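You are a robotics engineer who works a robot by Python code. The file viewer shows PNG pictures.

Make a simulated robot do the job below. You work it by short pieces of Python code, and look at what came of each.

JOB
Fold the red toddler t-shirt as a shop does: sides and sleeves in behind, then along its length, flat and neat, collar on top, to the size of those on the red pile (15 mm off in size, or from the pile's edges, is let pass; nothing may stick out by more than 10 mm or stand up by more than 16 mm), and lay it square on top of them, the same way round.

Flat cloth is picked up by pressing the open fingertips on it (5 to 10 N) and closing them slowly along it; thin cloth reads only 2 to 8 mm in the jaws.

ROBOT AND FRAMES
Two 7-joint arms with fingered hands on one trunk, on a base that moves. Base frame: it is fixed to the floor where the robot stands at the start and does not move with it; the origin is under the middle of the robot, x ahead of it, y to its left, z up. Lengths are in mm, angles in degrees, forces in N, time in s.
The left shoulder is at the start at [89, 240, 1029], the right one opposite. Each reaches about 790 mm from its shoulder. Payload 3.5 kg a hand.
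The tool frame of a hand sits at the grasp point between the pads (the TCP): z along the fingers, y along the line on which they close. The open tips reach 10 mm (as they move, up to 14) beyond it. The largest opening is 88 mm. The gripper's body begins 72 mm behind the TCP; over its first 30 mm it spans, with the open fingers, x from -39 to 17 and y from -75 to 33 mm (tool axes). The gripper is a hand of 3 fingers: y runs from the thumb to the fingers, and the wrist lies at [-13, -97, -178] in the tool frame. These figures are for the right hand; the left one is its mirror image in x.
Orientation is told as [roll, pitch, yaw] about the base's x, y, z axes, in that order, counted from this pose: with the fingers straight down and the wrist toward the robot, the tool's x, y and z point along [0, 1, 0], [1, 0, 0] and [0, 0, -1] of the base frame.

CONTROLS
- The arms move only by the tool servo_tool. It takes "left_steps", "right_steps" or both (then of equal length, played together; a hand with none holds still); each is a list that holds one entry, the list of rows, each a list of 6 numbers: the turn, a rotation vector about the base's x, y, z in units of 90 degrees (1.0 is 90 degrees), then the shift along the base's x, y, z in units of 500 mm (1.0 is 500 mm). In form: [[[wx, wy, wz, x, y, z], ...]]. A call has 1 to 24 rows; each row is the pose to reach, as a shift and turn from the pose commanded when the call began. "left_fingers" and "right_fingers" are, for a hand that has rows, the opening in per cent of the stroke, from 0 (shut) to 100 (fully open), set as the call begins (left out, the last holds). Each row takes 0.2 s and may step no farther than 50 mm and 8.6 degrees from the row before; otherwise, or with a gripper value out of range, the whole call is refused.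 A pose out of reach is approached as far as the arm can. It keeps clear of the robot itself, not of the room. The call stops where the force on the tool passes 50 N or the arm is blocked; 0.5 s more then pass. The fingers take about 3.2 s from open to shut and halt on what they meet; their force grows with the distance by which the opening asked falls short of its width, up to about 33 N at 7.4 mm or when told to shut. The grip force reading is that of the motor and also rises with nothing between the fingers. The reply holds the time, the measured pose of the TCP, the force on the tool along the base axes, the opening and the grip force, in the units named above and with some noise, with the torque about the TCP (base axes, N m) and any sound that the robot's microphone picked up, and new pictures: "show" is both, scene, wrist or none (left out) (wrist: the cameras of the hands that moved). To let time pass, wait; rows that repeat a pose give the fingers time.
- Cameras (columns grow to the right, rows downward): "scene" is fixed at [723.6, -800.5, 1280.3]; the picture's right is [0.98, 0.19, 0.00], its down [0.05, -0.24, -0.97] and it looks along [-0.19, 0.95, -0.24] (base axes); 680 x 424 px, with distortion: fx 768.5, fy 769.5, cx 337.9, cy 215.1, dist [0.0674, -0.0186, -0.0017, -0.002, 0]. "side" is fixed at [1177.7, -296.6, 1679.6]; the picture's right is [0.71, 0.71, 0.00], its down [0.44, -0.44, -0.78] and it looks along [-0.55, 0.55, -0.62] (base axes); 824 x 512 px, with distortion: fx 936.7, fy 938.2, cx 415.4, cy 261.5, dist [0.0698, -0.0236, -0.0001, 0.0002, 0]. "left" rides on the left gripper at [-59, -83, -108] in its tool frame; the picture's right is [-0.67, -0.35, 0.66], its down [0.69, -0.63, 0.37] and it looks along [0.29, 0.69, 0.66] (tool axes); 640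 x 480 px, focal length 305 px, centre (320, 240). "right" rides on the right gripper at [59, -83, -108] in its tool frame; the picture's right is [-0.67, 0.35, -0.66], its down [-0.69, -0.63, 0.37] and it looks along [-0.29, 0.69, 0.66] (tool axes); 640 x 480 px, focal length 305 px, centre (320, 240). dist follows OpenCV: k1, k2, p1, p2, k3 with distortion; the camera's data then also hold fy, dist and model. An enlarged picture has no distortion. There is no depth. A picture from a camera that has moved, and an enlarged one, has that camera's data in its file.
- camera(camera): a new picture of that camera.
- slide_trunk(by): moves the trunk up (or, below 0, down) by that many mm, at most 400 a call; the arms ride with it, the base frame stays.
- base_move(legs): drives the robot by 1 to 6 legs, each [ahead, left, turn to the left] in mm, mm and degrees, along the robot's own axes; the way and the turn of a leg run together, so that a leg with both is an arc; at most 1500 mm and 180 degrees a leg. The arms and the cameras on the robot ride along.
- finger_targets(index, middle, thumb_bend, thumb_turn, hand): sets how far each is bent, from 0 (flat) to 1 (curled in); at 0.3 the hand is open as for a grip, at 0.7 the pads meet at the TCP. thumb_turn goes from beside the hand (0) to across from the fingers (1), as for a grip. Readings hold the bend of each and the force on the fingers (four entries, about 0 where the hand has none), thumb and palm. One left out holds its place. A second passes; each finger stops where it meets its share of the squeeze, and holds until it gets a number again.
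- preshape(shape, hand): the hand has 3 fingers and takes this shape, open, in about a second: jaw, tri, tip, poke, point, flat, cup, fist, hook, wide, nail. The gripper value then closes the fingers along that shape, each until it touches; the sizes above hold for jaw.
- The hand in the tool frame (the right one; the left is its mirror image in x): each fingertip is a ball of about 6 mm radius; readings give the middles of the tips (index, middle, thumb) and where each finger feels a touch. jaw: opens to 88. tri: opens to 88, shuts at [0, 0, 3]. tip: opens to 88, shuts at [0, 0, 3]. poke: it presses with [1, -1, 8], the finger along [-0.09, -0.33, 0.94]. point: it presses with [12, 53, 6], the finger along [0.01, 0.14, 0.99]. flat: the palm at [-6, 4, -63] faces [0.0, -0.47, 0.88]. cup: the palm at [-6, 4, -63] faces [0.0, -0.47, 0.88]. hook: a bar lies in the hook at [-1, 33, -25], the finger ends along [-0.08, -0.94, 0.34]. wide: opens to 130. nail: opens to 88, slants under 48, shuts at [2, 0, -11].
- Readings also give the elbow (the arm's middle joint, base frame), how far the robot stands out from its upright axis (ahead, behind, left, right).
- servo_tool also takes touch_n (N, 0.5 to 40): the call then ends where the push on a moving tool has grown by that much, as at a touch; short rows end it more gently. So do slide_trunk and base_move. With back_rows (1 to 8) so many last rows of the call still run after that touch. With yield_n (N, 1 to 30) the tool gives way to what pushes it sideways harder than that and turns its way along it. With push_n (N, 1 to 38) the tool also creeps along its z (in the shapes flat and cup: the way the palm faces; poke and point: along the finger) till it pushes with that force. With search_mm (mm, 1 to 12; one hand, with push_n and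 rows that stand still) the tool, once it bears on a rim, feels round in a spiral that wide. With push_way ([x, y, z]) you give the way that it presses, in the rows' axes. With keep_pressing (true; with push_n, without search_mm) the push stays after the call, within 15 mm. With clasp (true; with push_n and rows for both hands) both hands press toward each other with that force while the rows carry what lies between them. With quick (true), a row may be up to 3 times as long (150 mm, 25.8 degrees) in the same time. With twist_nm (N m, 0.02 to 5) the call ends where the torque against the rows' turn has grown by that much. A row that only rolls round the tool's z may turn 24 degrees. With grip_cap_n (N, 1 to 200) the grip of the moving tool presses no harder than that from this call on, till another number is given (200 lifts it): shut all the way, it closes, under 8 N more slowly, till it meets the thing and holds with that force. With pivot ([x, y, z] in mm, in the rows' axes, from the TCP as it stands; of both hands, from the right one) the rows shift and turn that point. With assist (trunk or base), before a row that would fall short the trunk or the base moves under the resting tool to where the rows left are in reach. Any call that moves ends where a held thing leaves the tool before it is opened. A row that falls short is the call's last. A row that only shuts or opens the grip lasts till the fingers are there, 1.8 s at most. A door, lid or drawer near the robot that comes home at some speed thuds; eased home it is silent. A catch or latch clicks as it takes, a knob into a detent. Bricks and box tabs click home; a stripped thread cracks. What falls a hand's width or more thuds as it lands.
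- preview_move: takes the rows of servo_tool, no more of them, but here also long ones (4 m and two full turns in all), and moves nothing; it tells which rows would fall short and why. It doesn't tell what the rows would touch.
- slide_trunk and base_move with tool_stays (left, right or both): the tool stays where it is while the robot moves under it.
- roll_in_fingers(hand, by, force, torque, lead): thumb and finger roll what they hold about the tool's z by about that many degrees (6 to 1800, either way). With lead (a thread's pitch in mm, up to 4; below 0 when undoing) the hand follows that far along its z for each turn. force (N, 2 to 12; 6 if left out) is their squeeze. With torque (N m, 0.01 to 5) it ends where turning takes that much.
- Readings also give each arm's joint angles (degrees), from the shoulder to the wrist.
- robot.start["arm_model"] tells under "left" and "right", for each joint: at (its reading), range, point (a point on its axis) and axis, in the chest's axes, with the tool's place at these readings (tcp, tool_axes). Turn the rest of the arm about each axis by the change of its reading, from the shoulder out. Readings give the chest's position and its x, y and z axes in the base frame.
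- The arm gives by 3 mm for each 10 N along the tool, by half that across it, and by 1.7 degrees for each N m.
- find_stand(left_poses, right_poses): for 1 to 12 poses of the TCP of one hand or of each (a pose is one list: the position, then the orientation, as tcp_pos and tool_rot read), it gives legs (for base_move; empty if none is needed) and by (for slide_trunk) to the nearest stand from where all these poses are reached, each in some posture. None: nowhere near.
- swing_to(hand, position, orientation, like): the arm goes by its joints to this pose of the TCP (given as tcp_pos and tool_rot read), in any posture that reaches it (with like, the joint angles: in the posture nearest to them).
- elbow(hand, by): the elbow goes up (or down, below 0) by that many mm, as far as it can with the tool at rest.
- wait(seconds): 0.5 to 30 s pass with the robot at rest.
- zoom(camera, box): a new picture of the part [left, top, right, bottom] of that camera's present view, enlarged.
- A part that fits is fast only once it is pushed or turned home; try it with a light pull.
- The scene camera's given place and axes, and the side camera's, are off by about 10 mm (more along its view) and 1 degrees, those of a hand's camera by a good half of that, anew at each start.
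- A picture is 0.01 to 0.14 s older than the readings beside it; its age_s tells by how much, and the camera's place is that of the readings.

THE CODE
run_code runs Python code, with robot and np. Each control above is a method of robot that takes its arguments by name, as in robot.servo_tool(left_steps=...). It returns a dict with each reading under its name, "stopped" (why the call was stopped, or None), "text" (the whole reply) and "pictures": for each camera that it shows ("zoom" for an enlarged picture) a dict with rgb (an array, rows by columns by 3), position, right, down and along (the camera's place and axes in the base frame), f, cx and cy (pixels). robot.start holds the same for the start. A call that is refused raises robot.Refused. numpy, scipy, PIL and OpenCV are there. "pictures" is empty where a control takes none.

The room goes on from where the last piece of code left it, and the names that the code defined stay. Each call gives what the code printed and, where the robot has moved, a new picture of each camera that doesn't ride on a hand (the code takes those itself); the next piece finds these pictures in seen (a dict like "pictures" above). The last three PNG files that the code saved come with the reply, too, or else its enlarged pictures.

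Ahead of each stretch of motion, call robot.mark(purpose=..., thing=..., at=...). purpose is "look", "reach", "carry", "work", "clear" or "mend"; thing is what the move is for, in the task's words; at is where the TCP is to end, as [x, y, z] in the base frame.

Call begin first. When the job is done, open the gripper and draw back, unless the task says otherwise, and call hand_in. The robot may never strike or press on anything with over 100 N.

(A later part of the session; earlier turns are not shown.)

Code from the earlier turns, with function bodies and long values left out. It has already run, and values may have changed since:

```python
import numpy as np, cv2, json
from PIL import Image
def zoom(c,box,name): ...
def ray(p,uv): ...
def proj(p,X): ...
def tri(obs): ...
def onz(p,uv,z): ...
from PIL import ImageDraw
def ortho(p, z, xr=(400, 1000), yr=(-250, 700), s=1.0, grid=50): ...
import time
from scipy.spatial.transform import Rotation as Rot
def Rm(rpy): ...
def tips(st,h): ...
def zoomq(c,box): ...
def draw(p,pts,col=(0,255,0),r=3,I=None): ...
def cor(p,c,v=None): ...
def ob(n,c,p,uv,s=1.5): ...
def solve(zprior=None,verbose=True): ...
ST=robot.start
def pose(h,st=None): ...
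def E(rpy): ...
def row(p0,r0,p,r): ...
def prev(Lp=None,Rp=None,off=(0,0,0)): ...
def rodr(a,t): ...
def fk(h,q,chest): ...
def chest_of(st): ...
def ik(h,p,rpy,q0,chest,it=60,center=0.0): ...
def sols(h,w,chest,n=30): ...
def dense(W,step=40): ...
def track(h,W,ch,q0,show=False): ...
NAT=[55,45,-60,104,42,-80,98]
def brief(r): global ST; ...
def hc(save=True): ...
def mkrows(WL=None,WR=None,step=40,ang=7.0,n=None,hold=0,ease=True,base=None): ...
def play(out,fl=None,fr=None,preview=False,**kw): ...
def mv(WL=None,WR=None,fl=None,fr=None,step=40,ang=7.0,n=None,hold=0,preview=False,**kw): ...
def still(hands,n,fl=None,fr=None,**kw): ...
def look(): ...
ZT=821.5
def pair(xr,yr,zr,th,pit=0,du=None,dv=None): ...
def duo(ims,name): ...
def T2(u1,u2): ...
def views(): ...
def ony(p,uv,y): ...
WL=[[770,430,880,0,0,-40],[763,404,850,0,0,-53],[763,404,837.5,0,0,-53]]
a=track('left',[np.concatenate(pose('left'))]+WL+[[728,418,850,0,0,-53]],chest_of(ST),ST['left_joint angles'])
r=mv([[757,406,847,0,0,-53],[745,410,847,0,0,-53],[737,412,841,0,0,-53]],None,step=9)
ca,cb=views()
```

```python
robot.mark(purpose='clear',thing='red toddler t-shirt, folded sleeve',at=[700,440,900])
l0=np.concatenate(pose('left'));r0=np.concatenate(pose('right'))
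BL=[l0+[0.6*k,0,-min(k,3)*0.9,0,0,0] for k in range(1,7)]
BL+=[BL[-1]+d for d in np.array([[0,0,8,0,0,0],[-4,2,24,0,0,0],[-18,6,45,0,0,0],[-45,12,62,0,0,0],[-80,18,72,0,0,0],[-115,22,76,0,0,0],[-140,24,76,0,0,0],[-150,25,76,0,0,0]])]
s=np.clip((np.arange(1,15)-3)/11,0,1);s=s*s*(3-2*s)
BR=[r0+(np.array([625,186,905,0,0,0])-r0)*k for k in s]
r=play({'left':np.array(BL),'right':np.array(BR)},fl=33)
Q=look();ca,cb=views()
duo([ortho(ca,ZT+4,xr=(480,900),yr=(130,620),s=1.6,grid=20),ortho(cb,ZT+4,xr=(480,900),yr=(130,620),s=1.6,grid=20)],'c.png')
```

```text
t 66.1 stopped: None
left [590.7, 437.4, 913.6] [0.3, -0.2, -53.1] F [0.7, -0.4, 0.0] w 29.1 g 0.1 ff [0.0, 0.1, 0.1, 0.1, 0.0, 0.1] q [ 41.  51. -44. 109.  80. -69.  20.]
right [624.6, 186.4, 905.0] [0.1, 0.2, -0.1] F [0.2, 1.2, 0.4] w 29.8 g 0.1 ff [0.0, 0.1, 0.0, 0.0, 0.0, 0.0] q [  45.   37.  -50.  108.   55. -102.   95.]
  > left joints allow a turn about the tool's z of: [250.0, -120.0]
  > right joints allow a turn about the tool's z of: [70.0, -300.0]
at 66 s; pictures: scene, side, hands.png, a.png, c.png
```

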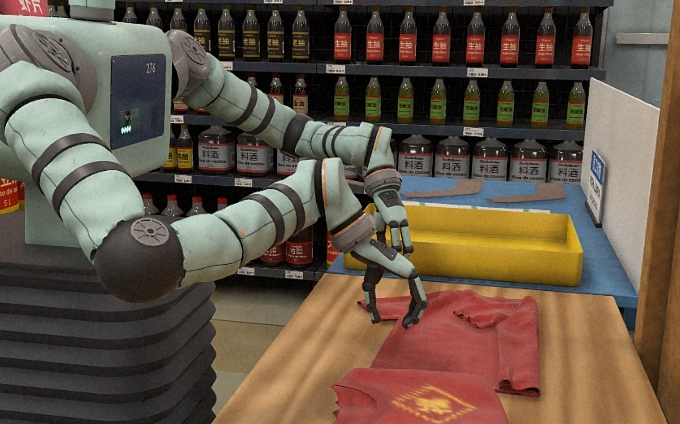

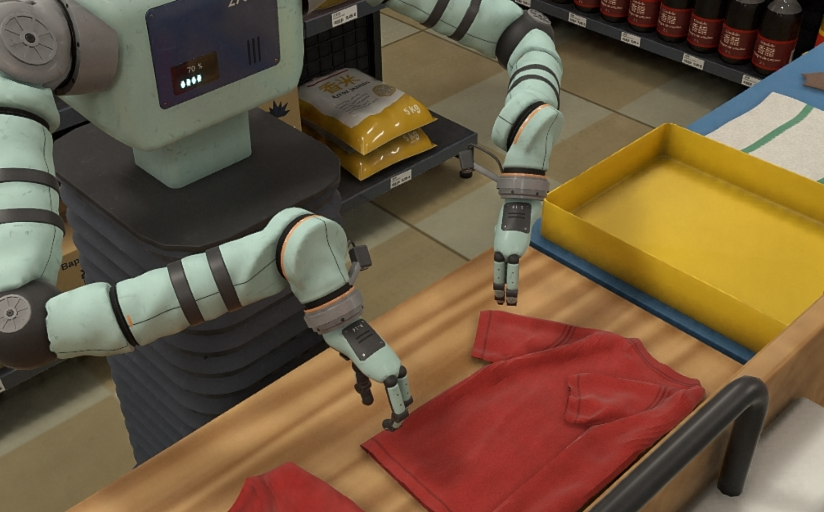

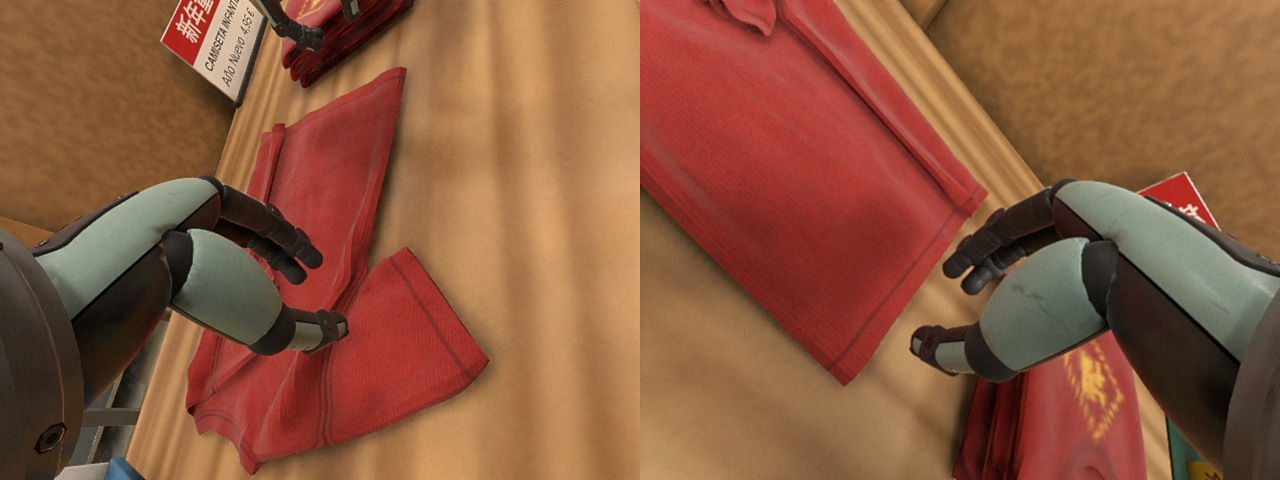

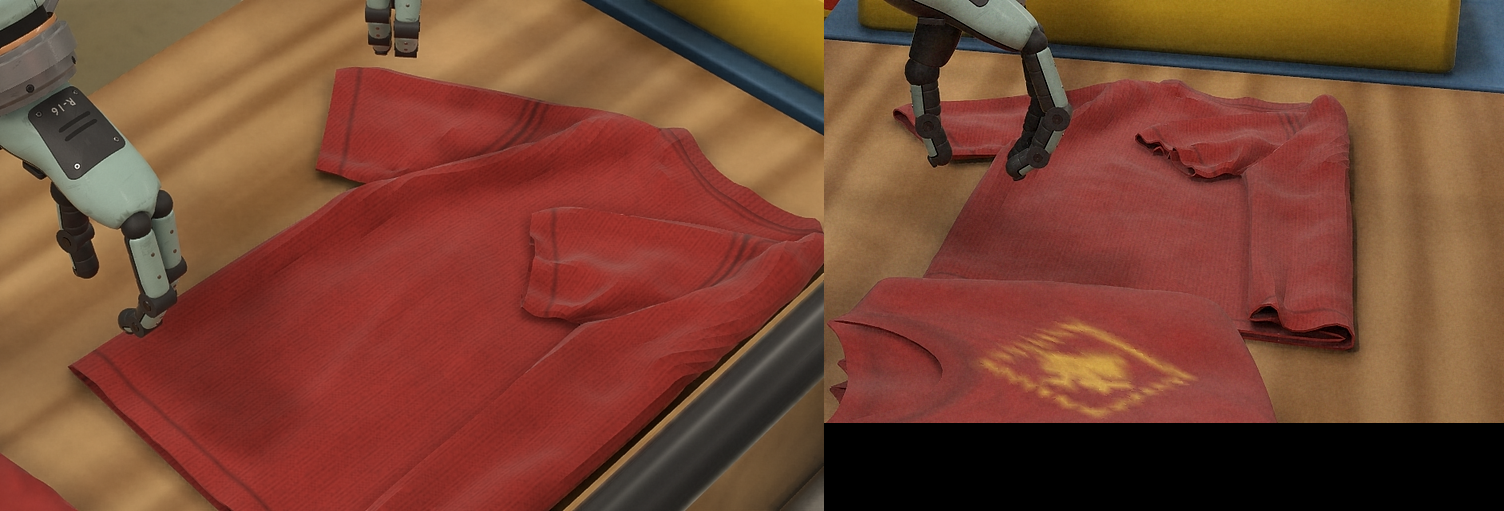

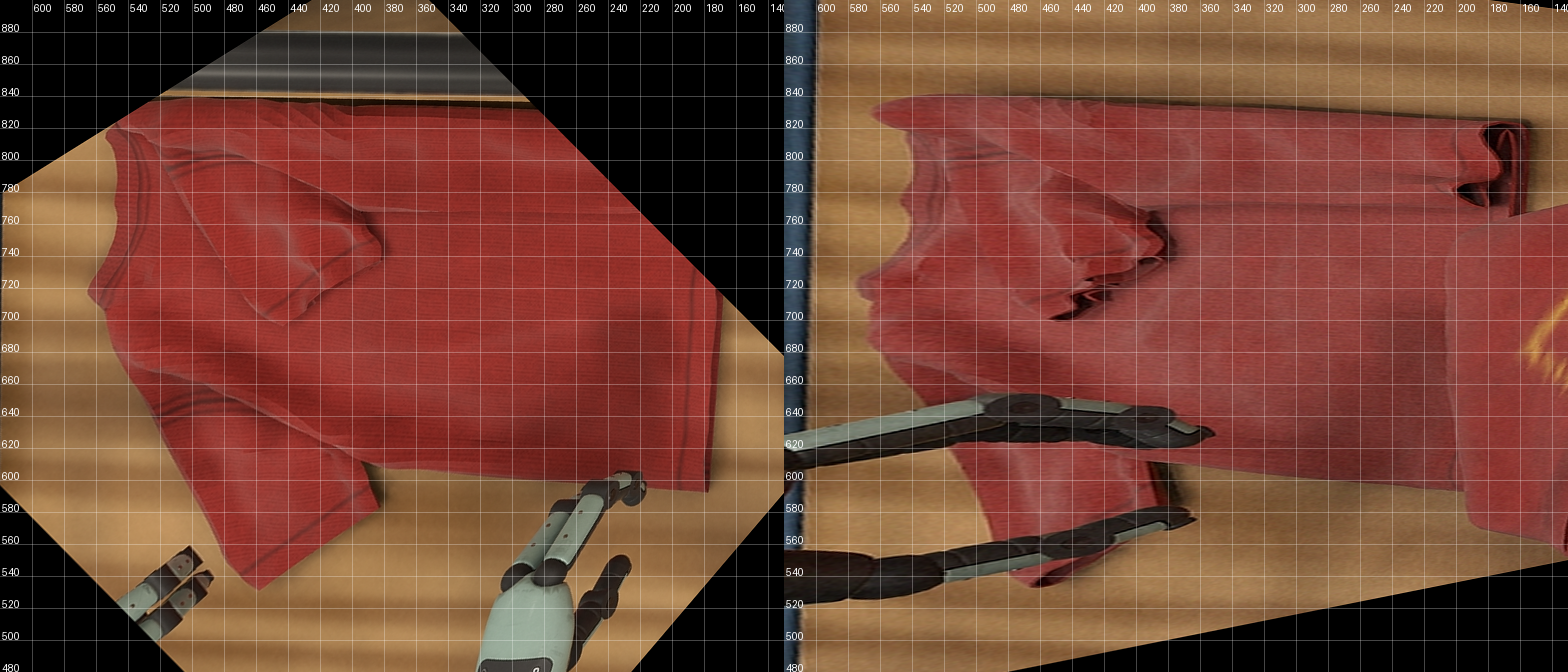

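```python
cl=cor(Q['left'],'left');cr=cor(Q['right'],'right')
print('cuff top',onz(cl,(490,360),ZT+3).round(1),'cuff low',onz(cl,(407,248),ZT+3).round(1),'hem',onz(cl,(405,68),ZT+2).round(1),onz(cr,(206,385),ZT+2).round(1),'far fold hem',onz(cr,(348,194),ZT+6).round(1))
duo([ortho(cl,ZT+3,xr=(500,760),yr=(330,590),s=2.4,grid=20),ortho(cr,ZT+3,xr=(570,850),yr=(130,400),s=2.3,grid=20)],'c.png')
WL=[[572,435,860,0,0,33],[572,435,832,0,0,33],[600,435,895,0,5,20],[660,434,922,0,12,3],[720,432,895,0,20,-15],[752,431,843,0,25,-27]]
WR=[[612,192,860,0,0,-3],[612,192,832,0,0,-3],[622,191,858,0,5,-3],[645,190,870,0,12,-3],[668,189,858,0,20,-3],[680,188,842,0,25,-3]]
a=track('left',[np.concatenate(pose('left'))]+WL,chest_of(ST),ST['left_joint angles']);b=track('right',[np.concatenate(pose('right'))]+WR,chest_of(ST),ST['right_joint angles']);print(a[:2],b[:2],a[2][-1].round(),b[2][-1].round())
print(robot.preview_move(left_steps=[[row(*pose('left'),w[:3],w[3:]) for w in WL]],right_steps=[[row(*pose('right'),w[:3],w[3:]) for w in WR]])['text'])
```

```text
cuff top [534.5 457.3 824.5] cuff low [586.7 381.4 824.5] hem [594.2 179.7 823.5] [592.  179.8 823.5] far fold hem [829.9 161.9 827.5]
(14, 5) (0, 37) [ 76.   7. -35.   7.  71. -73.   4.] [ 58.  23. -48.  62.  74. -95.  73.]
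left hand would fall short: row 6 (row 6: the arm is stretched; short by 10.0 mm and 2.0 degrees; the last pose is in reach with the trunk moved by -100.0 mm; with assist the robot looks for a place from which the rows are in reach)
left fingertips at the last pose, as now bent (base frame): [[765.0, 418.0, 832.0], [771.0, 431.0, 832.0], [734.0, 440.0, 850.0]]
right fingertips at the last pose, as now bent (base frame): [[698.0, 192.0, 831.0], [699.0, 177.0, 830.0], [661.0, 189.0, 848.0]]
at 66 s; pictures: scene, side, c.png
```

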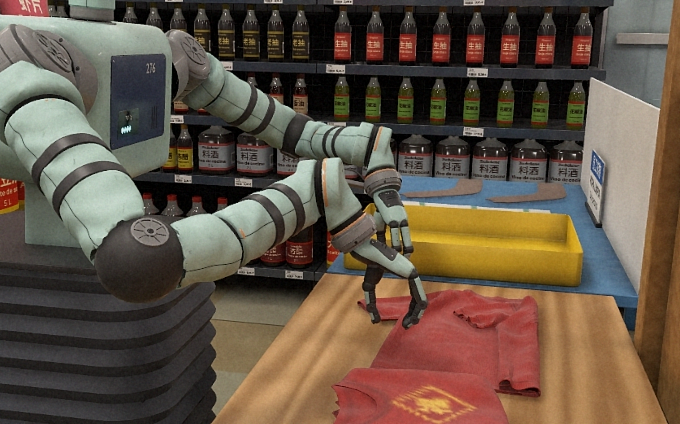

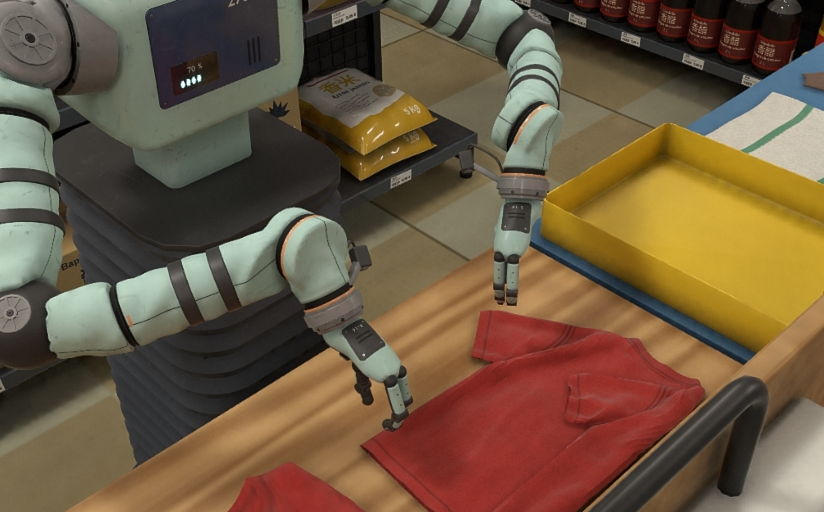

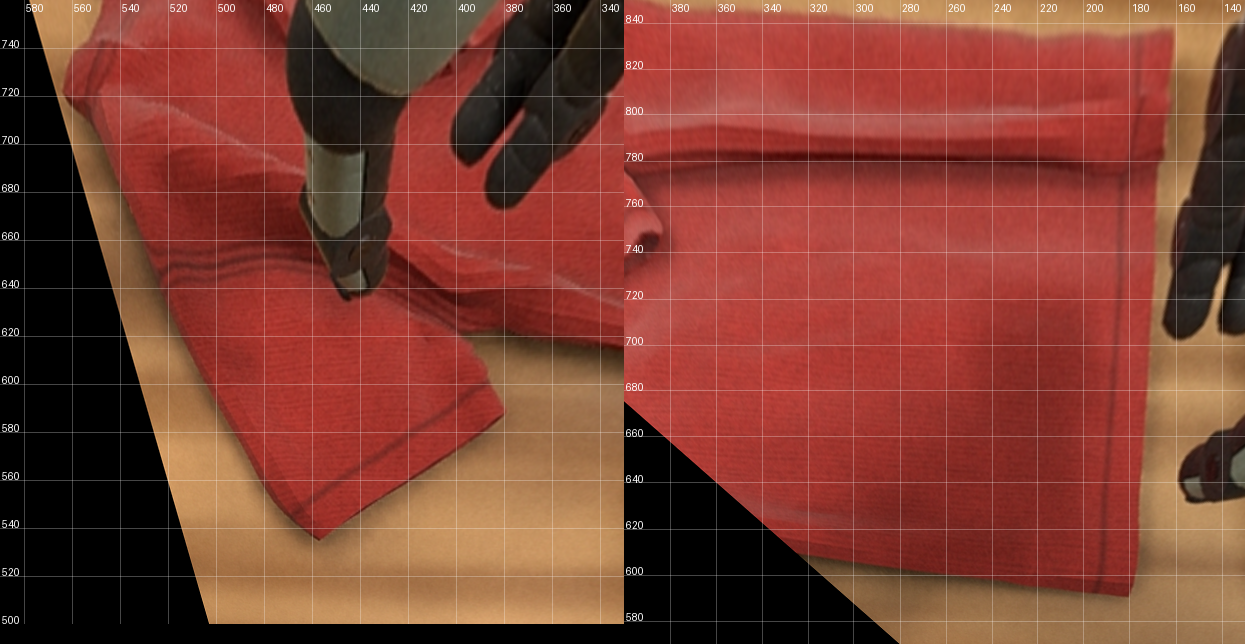

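```python
cS=cor(seen['scene'],'scene');cD=cor(seen['side'],'side')
print('waist corner',tri([(cS,(84,247)),(cD,(176,186))]))
print('waist corner2',tri([(cS,(128,229)),(cD,(252,153))]))
z=tri([(cS,(84,247)),(cD,(176,186))])[0][2]
duo([ortho(cD,z,xr=(-100,500),yr=(0,600),s=1.1),ortho(cS,z,xr=(-100,500),yr=(0,600),s=1.1)],'c.png')
print(ST['robot x, y, heading'],ST['chest position'])
```

```text
waist corner (array([149.2, 239.3, 959.6]), [0.7, 0.7])
waist corner2 (array([156.8, 366.6, 958.8]), [2.0, 2.0])
[133.1, 303.2, 0.1] [123.9, 300.0, 1217.4]
at 66 s; pictures: c.png
```

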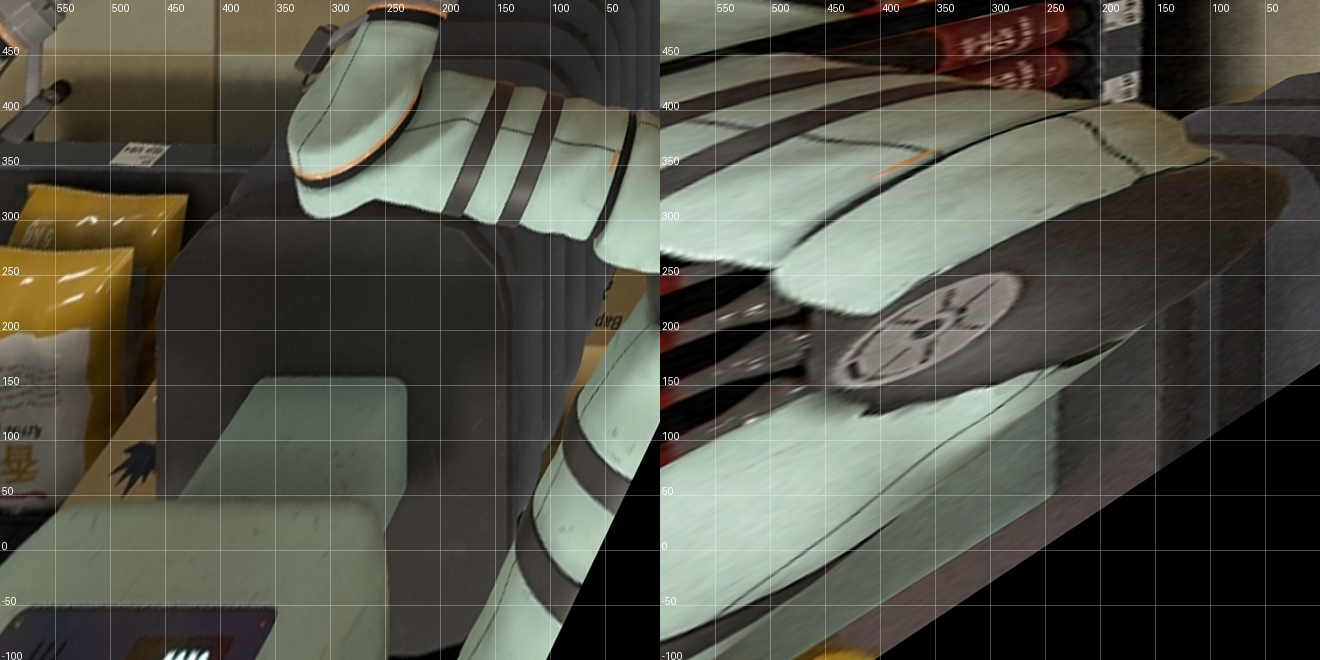

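```python
def chest_at(bx,by,psi,dz):
    f=dz/181.;Rz=Rot.from_euler('z',psi,degrees=True).as_matrix()
    return np.array([bx,by,0])+Rz@np.array([60.7-68*f,0,1036+dz]),Rz@Rot.from_euler('y',16.7-12.5*f,degrees=True).as_matrix()
CAPS=[((0,5,0),(0,28,-45),15),((0,28,-45),(-5,-5,-90),22),((0,-8,0),(0,-35,-60),14),((-8,-30,-90),(-13,-65,-135),38),((-13,-65,-135),(-13,-97,-178),48),((62,-90,-115),(62,-90,-115),27)]
def spheres(h,p,Rt,el=None,sh=None):
    S_=[];sg=np.array([1 if h=='right' else -1,1,1])
    for a,b,r_ in CAPS:
        for t in np.linspace(0,1,4): S_.append(list(p+Rt@((np.array(a)*(1-t)+np.array(b)*t)*sg))+[r_])
    if el is not None:
        w=p+Rt@(np.array([-13,-97,-178])*sg)
        for t in np.linspace(0,1,8): S_.append(list(w*(1-t)+el*t)+[46])
    return np.array(S_)
def clear(A,B): return (np.linalg.norm(A[:,None,:3]-B[None,:,:3],axis=2)-A[:,None,3]-B[None,:,3]).min()
def tilt(yaw,axis_deg,t):
    # yaw about z, then tilt t about the horizontal axis at right angles to direction axis_deg (fingers point back against it)
    a=np.radians(axis_deg);k=np.array([-np.sin(a),np.cos(a),0])
    return list((Rot.from_rotvec(k*np.radians(t))*E([0,0,yaw])).as_euler('xyz',degrees=True))
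def evalpair(WL,WR,ch,qL=None,qR=None):
    qL=np.array(NAT if qL is None else qL,float);qR=np.array(NAT if qR is None else qR,float);err=0;mm=99;cc=999
    for i,(a,b) in enumerate(zip(WL,WR)):
        a=np.array(a,float);b=np.array(b,float)
        qL,e1,m1,el1=ik('left',a[:3],a[3:],qL,ch,it=30 if i==0 else 18);qR,e2,m2,el2=ik('right',b[:3],b[3:],qR,ch,it=30 if i==0 else 18)
        err=max(err,e1,e2);mm=min(mm,m1,m2)
        cc=min(cc,clear(spheres('left',a[:3],Rm(a[3:]),el1),spheres('right',b[:3],Rm(b[3:]),el2)))
    return round(err),round(mm),round(cc)
def lenpath(xc,yh,phi,yl,yr,tl=20):
    th=90+phi;ev=np.array([np.cos(np.radians(th)),np.sin(np.radians(th))]);eu=np.array([ev[1],-ev[0]]);WL=[];WR=[]
    for v,z,t in [(18,832,0),(190,990,tl/2),(365,848,tl)]:
        c=np.array([xc,yh])+ev*v
        WL.append(list(c-60*eu)+[z]+tilt(phi+yl,th,t));WR.append(list(c+60*eu)+[z]+tilt(phi+yr,th,t))
    c=np.array([xc,yh])+ev*205
    WL.append(list(c-58*eu)+[835,0,0,phi+62]);WR.append(list(c+58*eu)+[835,0,0,phi+112])
    return WL,WR
t0=time.time();res=[]
for xc,phi in [(640,-3),(615,-15),(600,-25)]:
  for yl,yr in [(45,100),(30,85)]:
    WL,WR=lenpath(xc,175,phi,yl,yr)
    for by,psi,dz in [(300,15,60),(300,30,60),(240,30,60),(240,40,60),(300,30,170),(300,0,170),(240,20,170),(180,40,100)]:
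        o=evalpair(WL,WR,chest_at(160,by,psi,dz));res.append((o,xc,phi,yl,yr,by,psi,dz))
for x in sorted(res,key=lambda x:(x[0][0]//3,-x[0][1]))[:24]: print(x)
print(time.time()-t0)
```

```text
((0, 12, 26), 615, -15, 30, 85, 180, 40, 100)
((0, 10, 26), 615, -15, 30, 85, 240, 30, 60)
((0, 10, 26), 600, -25, 45, 100, 240, 30, 60)
((0, 9, 26), 600, -25, 30, 85, 240, 30, 60)
((0, 5, 26), 640, -3, 30, 85, 180, 40, 100)
((0, 5, 26), 600, -25, 30, 85, 300, 30, 60)
((0, 2, 26), 615, -15, 45, 100, 240, 30, 60)
((2, 1, 26), 615, -15, 30, 85, 300, 15, 60)
((0, 0, 26), 640, -3, 30, 85, 240, 30, 60)
((0, 0, 26), 615, -15, 30, 85, 300, 30, 60)
((1, 0, 26), 600, -25, 45, 100, 300, 30, 60)
((31, 0, 26), 615, -15, 45, 100, 240, 40, 60)
((33, 0, 26), 600, -25, 45, 100, 300, 15, 60)
((39, 0, 26), 640, -3, 30, 85, 300, 15, 60)
((50, 0, 26), 640, -3, 30, 85, 240, 40, 60)
((48, 0, 26), 615, -15, 30, 85, 300, 30, 170)
((55, 0, 26), 640, -3, 45, 100, 240, 30, 60)
((57, 0, 26), 615, -15, 45, 100, 300, 30, 60)
((71, 0, 26), 640, -3, 30, 85, 300, 30, 60)
((95, 17, 26), 615, -15, 30, 85, 240, 20, 170)
((98, 17, 26), 600, -25, 30, 85, 240, 20, 170)
((117, 0, 26), 640, -3, 45, 100, 240, 40, 60)
((120, 4, 26), 640, -3, 30, 85, 300, 0, 170)
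((129, 0, 26), 615, -15, 45, 100, 300, 30, 170)
1.9557902812957764
at 66 s; pictures: none, as the robot has not moved
```

```python
WL=[[577,437,875,0,0,12],[574.5,435.5,848,0,0,31],[574.5,435.5,834,0,0,31]]
WR=[[617,194,870,0,0,-3],[615,195.5,848,0,0,-4],[615,195.5,834,0,0,-4]]
print(evalpair(WL,WR,chest_of(ST),ST['left_joint angles'],ST['right_joint angles']))
robot.mark(purpose='reach',thing='red toddler t-shirt, near sleeve and hem corner',at=WL[-1][:3])
r=mv(WL,WR,fl=28,fr=28,step=20,ang=6.5)
r=still(['left','right'],5,push_n=6)
print(r['left_fingertips'],r['right_fingertips'])
Q=look()
```

```text
(0, 30, 18)
t 70.8 stopped: stopped in row 17 (left hand): the held thing left the tool; the commanded pose is now the measured one
left [574.2, 434.7, 833.7] [-0.2, 0.2, 30.9] F [0.6, -1.2, 1.0] w 21.8 g 0.0 ff [0.0, 0.0, 0.0, 0.0, 0.1, 0.1] q [  28.   22.  -43.  106.   39. -124.  122.]
right [616.1, 195.9, 833.6] [0.1, -0.2, -3.6] F [1.0, 1.0, -0.3] w 25.0 g 0.0 ff [0.0, 0.0, 0.0, 0.0, 0.1, 0.0] q [ 40.  32. -55. 101.  42. -94.  97.]
  > left joints allow a turn about the tool's z of: [330.0, -50.0]
  > right joints allow a turn about the tool's z of: [80.0, -290.0]
  > stopped in row 17 (left hand): the held thing left the tool; the commanded pose is now the measured one
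t 72.4 stopped: None
left [574.2, 434.6, 831.6] [-0.2, 0.1, 31.0] F [-0.4, -0.1, 7.3] w 25.3 g 0.1 ff [0.0, 0.1, 0.1, 0.1, 0.0, 0.1] q [  28.   22.  -43.  105.   39. -124.  122.]
right [615.9, 195.7, 830.7] [0.1, -0.5, -3.6] F [2.2, 0.1, 5.3] w 27.2 g 4.1 ff [0.0, 0.0, 0.0, 0.0, 0.0, 0.0] q [ 40.  32. -55. 100.  41. -93.  97.]
  > left joints allow a turn about the tool's z of: [330.0, -50.0]
  > right joints allow a turn about the tool's z of: [80.0, -180.0]
[[-5.3, 18.7, 3.1], [9.3, 18.0, 3.7], [0.6, -18.9, 2.1]] [[6.1, 19.0, 2.2], [-8.5, 18.4, 3.2], [-0.2, -18.7, 2.0]]
at 73 s; pictures: scene, side, tips.png, hands.png
```

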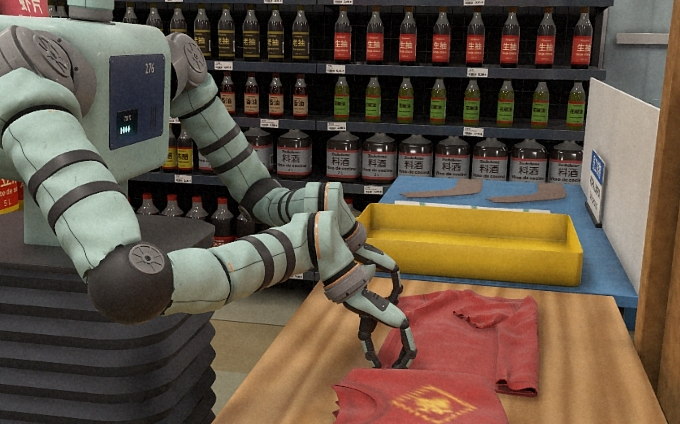

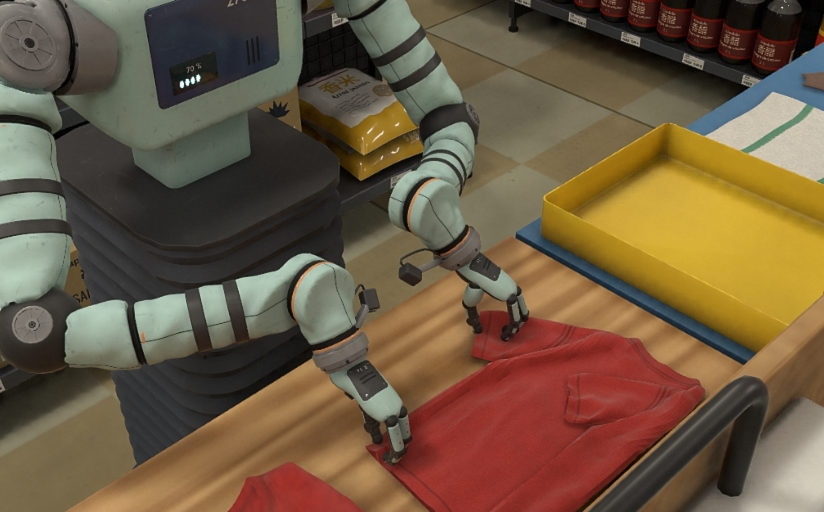

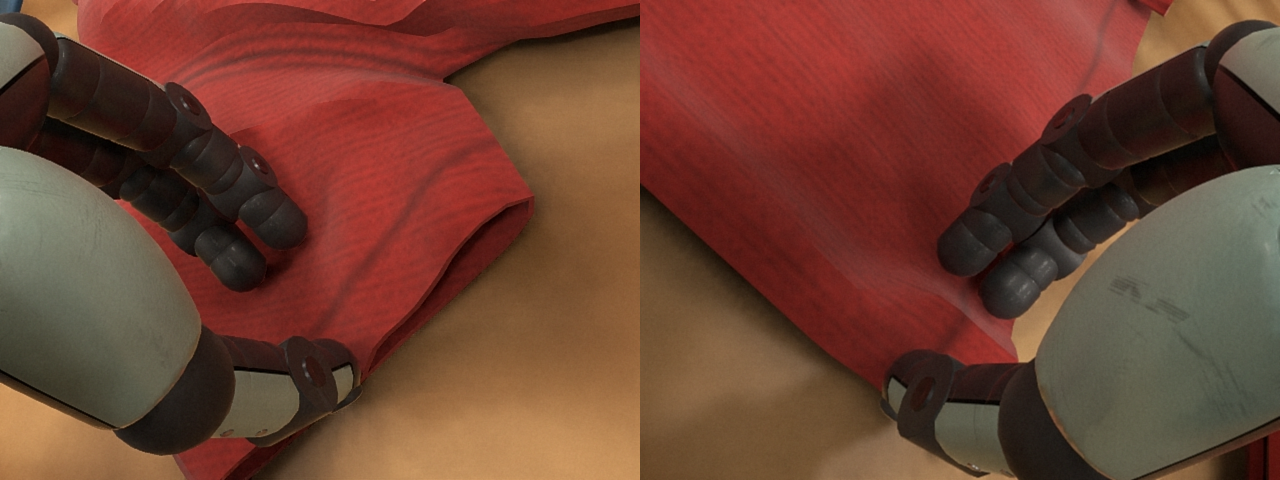

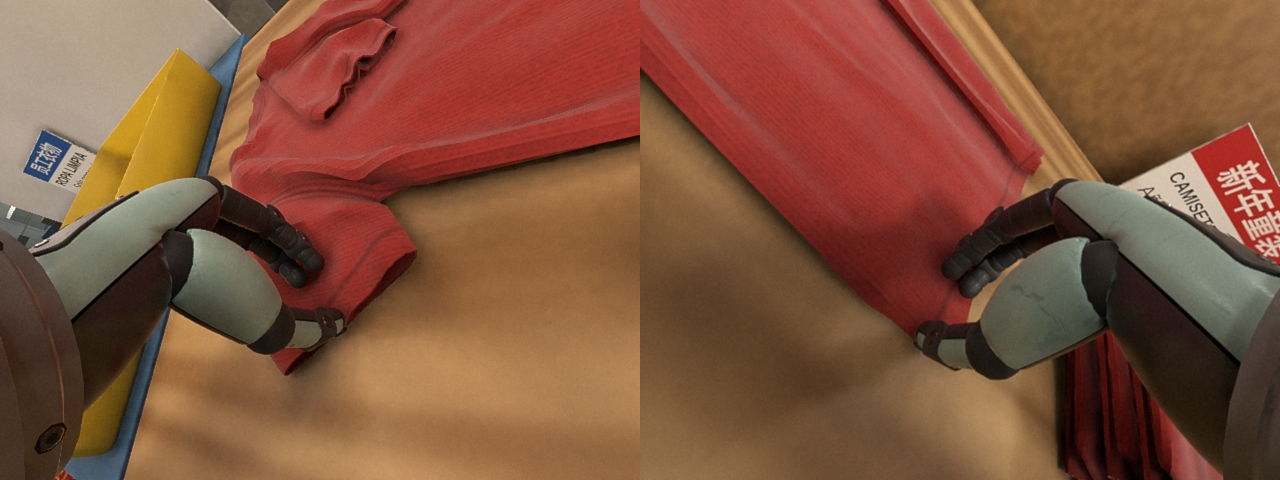

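```python
robot.mark(purpose='work',thing='red toddler t-shirt, pinch near sleeve and hem corner',at=[574,435,831])
r=still(['left','right'],6,fl=0,fr=0,push_n=6,grip_cap_n=14)
print(r['left_fingertips'],r['right_fingertips'])
Q=look()
a=zoomq('side',[440,290,560,365]);b=zoomq('side',[340,405,460,480]);duo([a['rgb'],b['rgb']],'a.png')
```

```text
t 75.8 stopped: None
left [574.1, 434.8, 833.1] [-0.1, 0.2, 30.9] F [0.8, -0.5, 6.1] w 0.0 g 13.9 ff [0.1, 0.0, 0.0, 0.0, 0.1, 0.1] q [  28.   22.  -43.  106.   39. -124.  122.]
right [616.1, 196.5, 830.7] [0.2, -0.4, -3.6] F [2.4, 1.3, 3.8] w 5.1 g 13.3 ff [0.1, 0.0, 0.1, 0.0, 0.0, 0.1] q [ 40.  32. -55. 100.  41. -93.  97.]
  > left joints allow a turn about the tool's z of: [330.0, -50.0]
  > right joints allow a turn about the tool's z of: [80.0, -180.0]
[[-4.3, 3.6, 4.0], [8.0, 2.3, 5.3], [-0.2, -9.0, 3.6]] [[5.0, 7.8, 2.7], [-9.5, 4.4, 1.5], [1.6, -1.9, 0.0]]
at 76 s; pictures: scene, side, tips.png, hands.png, a.png
```

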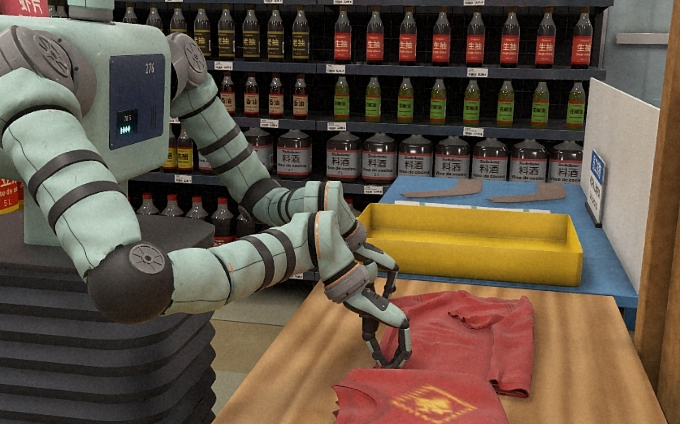

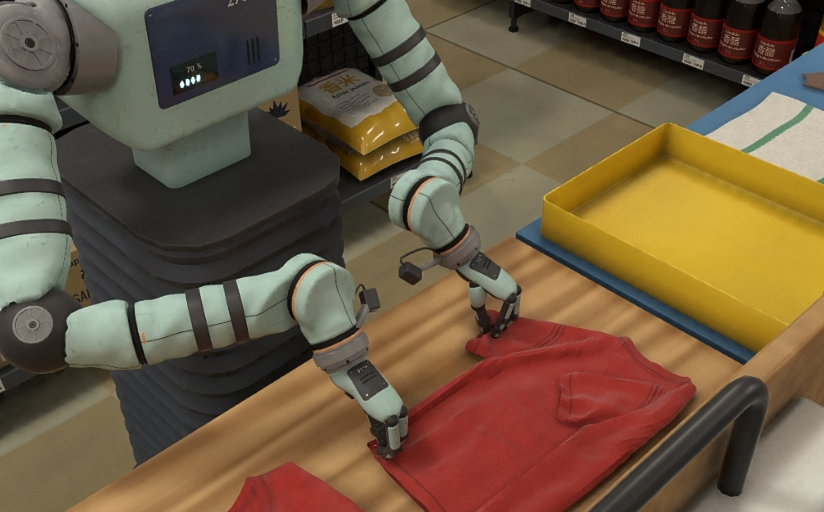

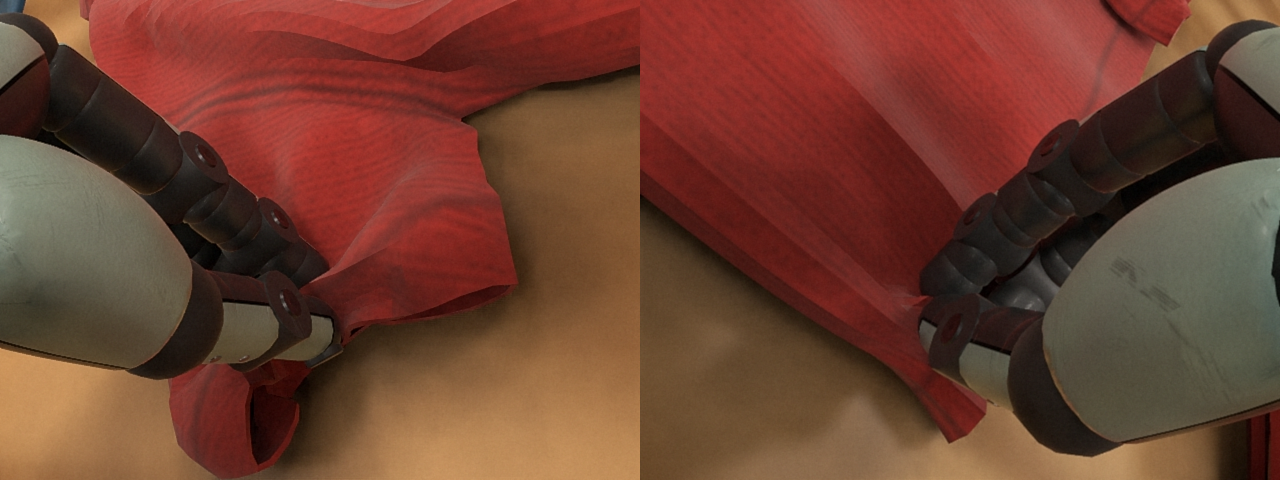

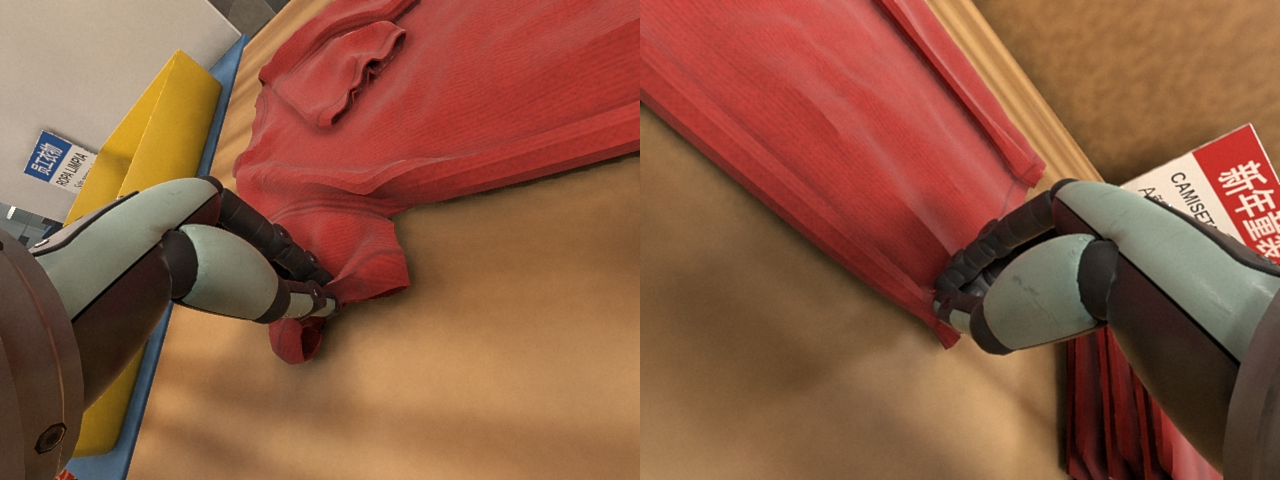

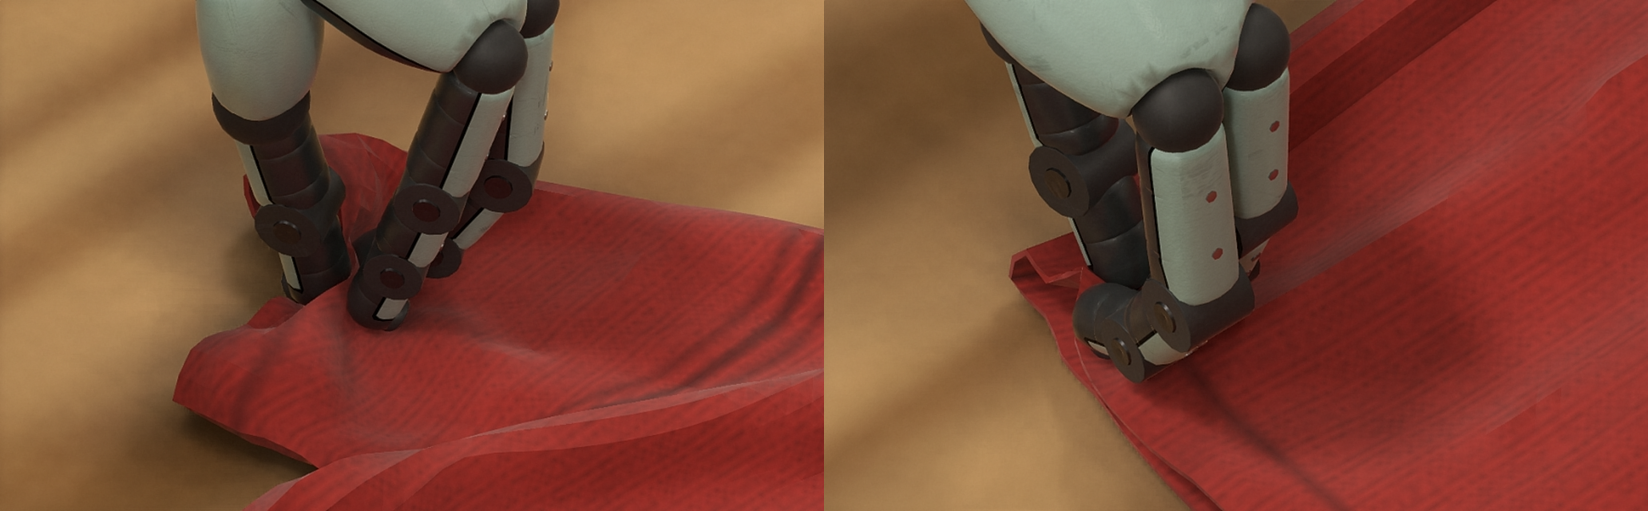

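```python
def rotabout(p,c,deg):
    t=np.radians(deg);M=np.array([[np.cos(t),-np.sin(t)],[np.sin(t),np.cos(t)]]);return M@(np.array(p[:2])-c)+c
C=np.array([780,801.]);pl,rl=pose('left');pr,rr=pose('right')
WL=[list(rotabout(pl,C,d))+[z,0,0,31+d] for d,z in [(-0.5,840),(-4,845),(-10.7,846)]]
WR=[list(rotabout(pr,C,d))+[z,0,0,-3.6+d] for d,z in [(-0.5,838),(-4,843),(-10.7,844)]]
print(np.round(WL),np.round(WR),evalpair(WL,WR,chest_of(ST),ST['left_joint angles'],ST['right_joint angles']))
robot.mark(purpose='work',thing='red toddler t-shirt, draw it nearer for the second side fold',at=WL[-1][:3])
r=mv(WL,WR,step=13)
print(r['left_fingertips'],r['right_fingertips'])
Q=look()
def views():
    a=zoomq('side',[270,250,700,511]);b=zoomq('scene',[290,260,560,424])
    duo([a['rgb'],b['rgb']],'a.png');return cor(a,'side'),cor(b,'scene')
ca,cb=views()
```

```text
[[571. 437. 840.   0.   0.  30.]
 [549. 450. 845.   0.   0.  27.]
 [510. 479. 846.   0.   0.  20.]] [[611. 198. 838.   0.   0.  -4.]
 [574. 209. 843.   0.   0.  -8.]
 [507. 237. 844.   0.   0. -14.]] (0, 20, 17)
t 79.0 stopped: None
left [509.5, 479.9, 844.4] [-0.1, 0.1, 20.4] F [0.9, -1.6, 1.0] w 0.0 g 14.0 ff [0.1, 0.0, 0.0, 0.1, 0.0, 0.1] q [  18.   36.  -44.  125.   40. -119.  115.]
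right [506.9, 236.8, 842.0] [-0.1, 0.1, -14.1] F [1.7, 1.3, 2.6] w 4.8 g 14.0 ff [0.0, 0.1, 0.0, 0.0, 0.0, 0.0] q [  27.   21.  -55.  116.   40. -128.  121.]
  > left joints allow a turn about the tool's z of: [330.0, -60.0]
  > right joints allow a turn about the tool's z of: [40.0, -330.0]
[[-4.3, 3.6, 4.0], [8.0, 2.3, 5.3], [-0.2, -9.0, 3.6]] [[5.0, 7.8, 2.7], [-9.5, 4.4, 1.5], [1.6, -1.9, 0.0]]
at 79 s; pictures: scene, side, tips.png, hands.png, a.png
```

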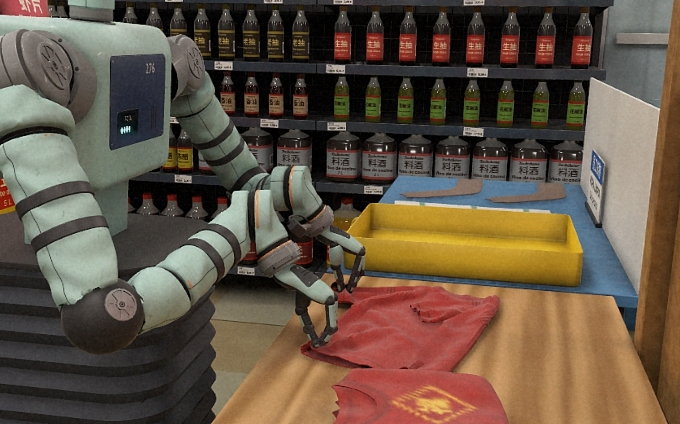

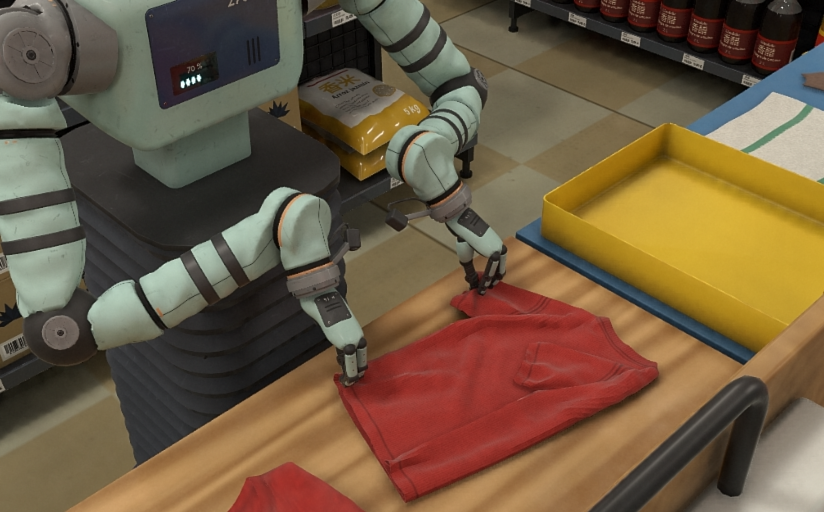

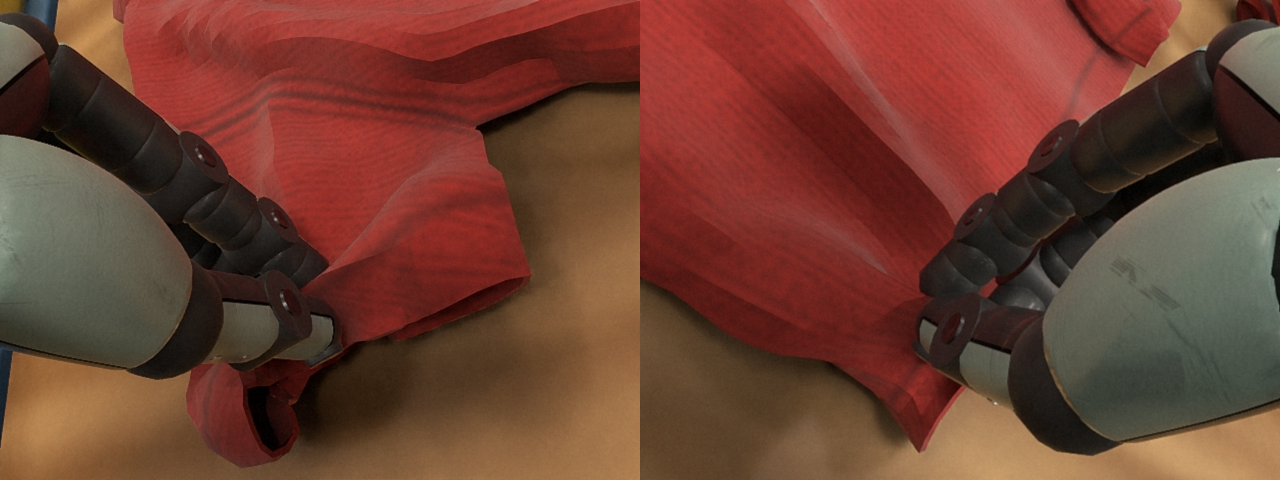

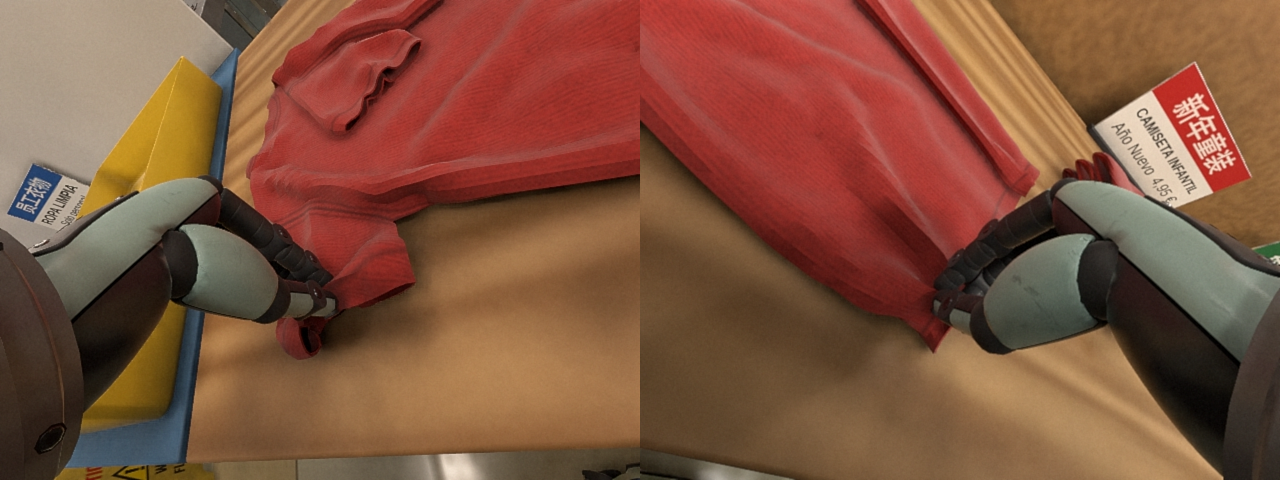

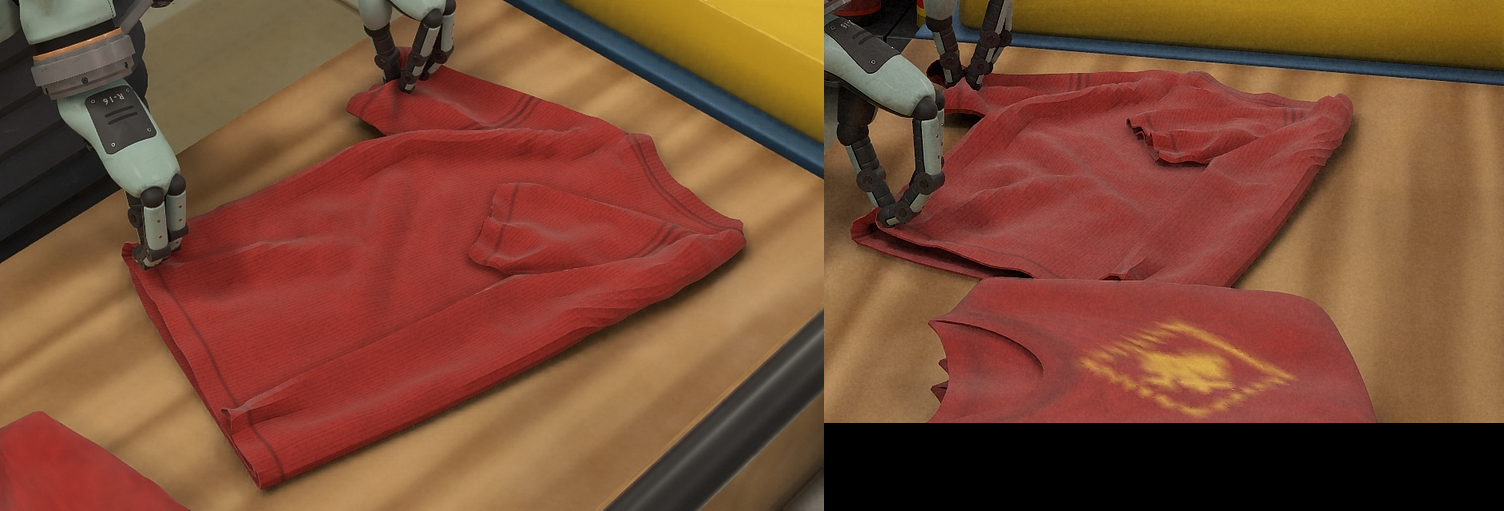

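```python
def orthoR(p,z,org,th,ur=(-260,130),vr=(-40,440),s=1.6,grid=20):
    # frame: v along direction th (deg), u to its right; image: up=+u, left=+v
    ev=np.array([np.cos(np.radians(th)),np.sin(np.radians(th))]);eu=np.array([ev[1],-ev[0]])
    U,V=np.meshgrid(np.arange(ur[1],ur[0],-1/s),np.arange(vr[1],vr[0],-1/s),indexing='ij')
    X=np.stack([org[0]+U*eu[0]+V*ev[0],org[1]+U*eu[1]+V*ev[1],np.full_like(U,z)],-1)
    uv=proj(p,X).astype(np.float32)
    I=Image.fromarray(cv2.remap(p['rgb'],uv[...,0],uv[...,1],cv2.INTER_CUBIC));d=ImageDraw.Draw(I,'RGBA')
    for x in range(int(np.ceil(ur[0]/grid)*grid),int(ur[1]),grid):
        r_=(ur[1]-x)*s;d.line([(0,r_),(I.width,r_)],fill=(255,255,255,60));d.text((2,r_-10),str(x),fill='white')
    for y in range(int(np.ceil(vr[0]/grid)*grid),int(vr[1]),grid):
        c=(vr[1]-y)*s;d.line([(c,0),(c,I.height)],fill=(255,255,255,60));d.text((c+2,2),str(y),fill='white')
    return I
def T2(u1,u2): return tri([(ca,u1),(cb,(u2[0]-824,u2[1]))])
h=onz(ca,(261,489),ZT+1);s_=onz(ca,(745,250),ZT+4);print('far fold hem',h,'shoulder',s_,np.degrees(np.arctan2(*(s_-h)[1::-1])))
print('neck near',T2((647,137),(1202,72)),'hem near',T2((124,250),(852,232)))
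TH=float(np.degrees(np.arctan2(*(s_-h)[1::-1])));ev=np.array([np.cos(np.radians(TH)),np.sin(np.radians(TH))]);eu=np.array([ev[1],-ev[0]])
ORG=h[:2]-82*eu
def UV(p): d=np.array(p[:2])-ORG;return np.array([d@eu,d@ev]).round(1)
def XY(u,v): return ORG+u*eu+v*ev
print(ORG,TH,'L',UV(ST['left_tcp_pos']),'R',UV(ST['right_tcp_pos']))
duo([orthoR(ca,ZT+5,ORG,TH),orthoR(cb,ZT+5,ORG,TH)],'c.png')
```

```text
far fold hem [689.20280624 160.67771065 822.5       ] shoulder [778.97623719 522.03481675 825.5       ] 76.04822891456958
neck near (array([669.7, 561.8, 832. ]), [0.8, 0.8]) hem near (array([487.5, 229.4, 828.2]), [0.2, 0.2])
[609.62188651 180.4483256 ] 76.04822891456958 L [-169.4  266.5] R [-113.3   29.9]
at 79 s; pictures: c.png
```

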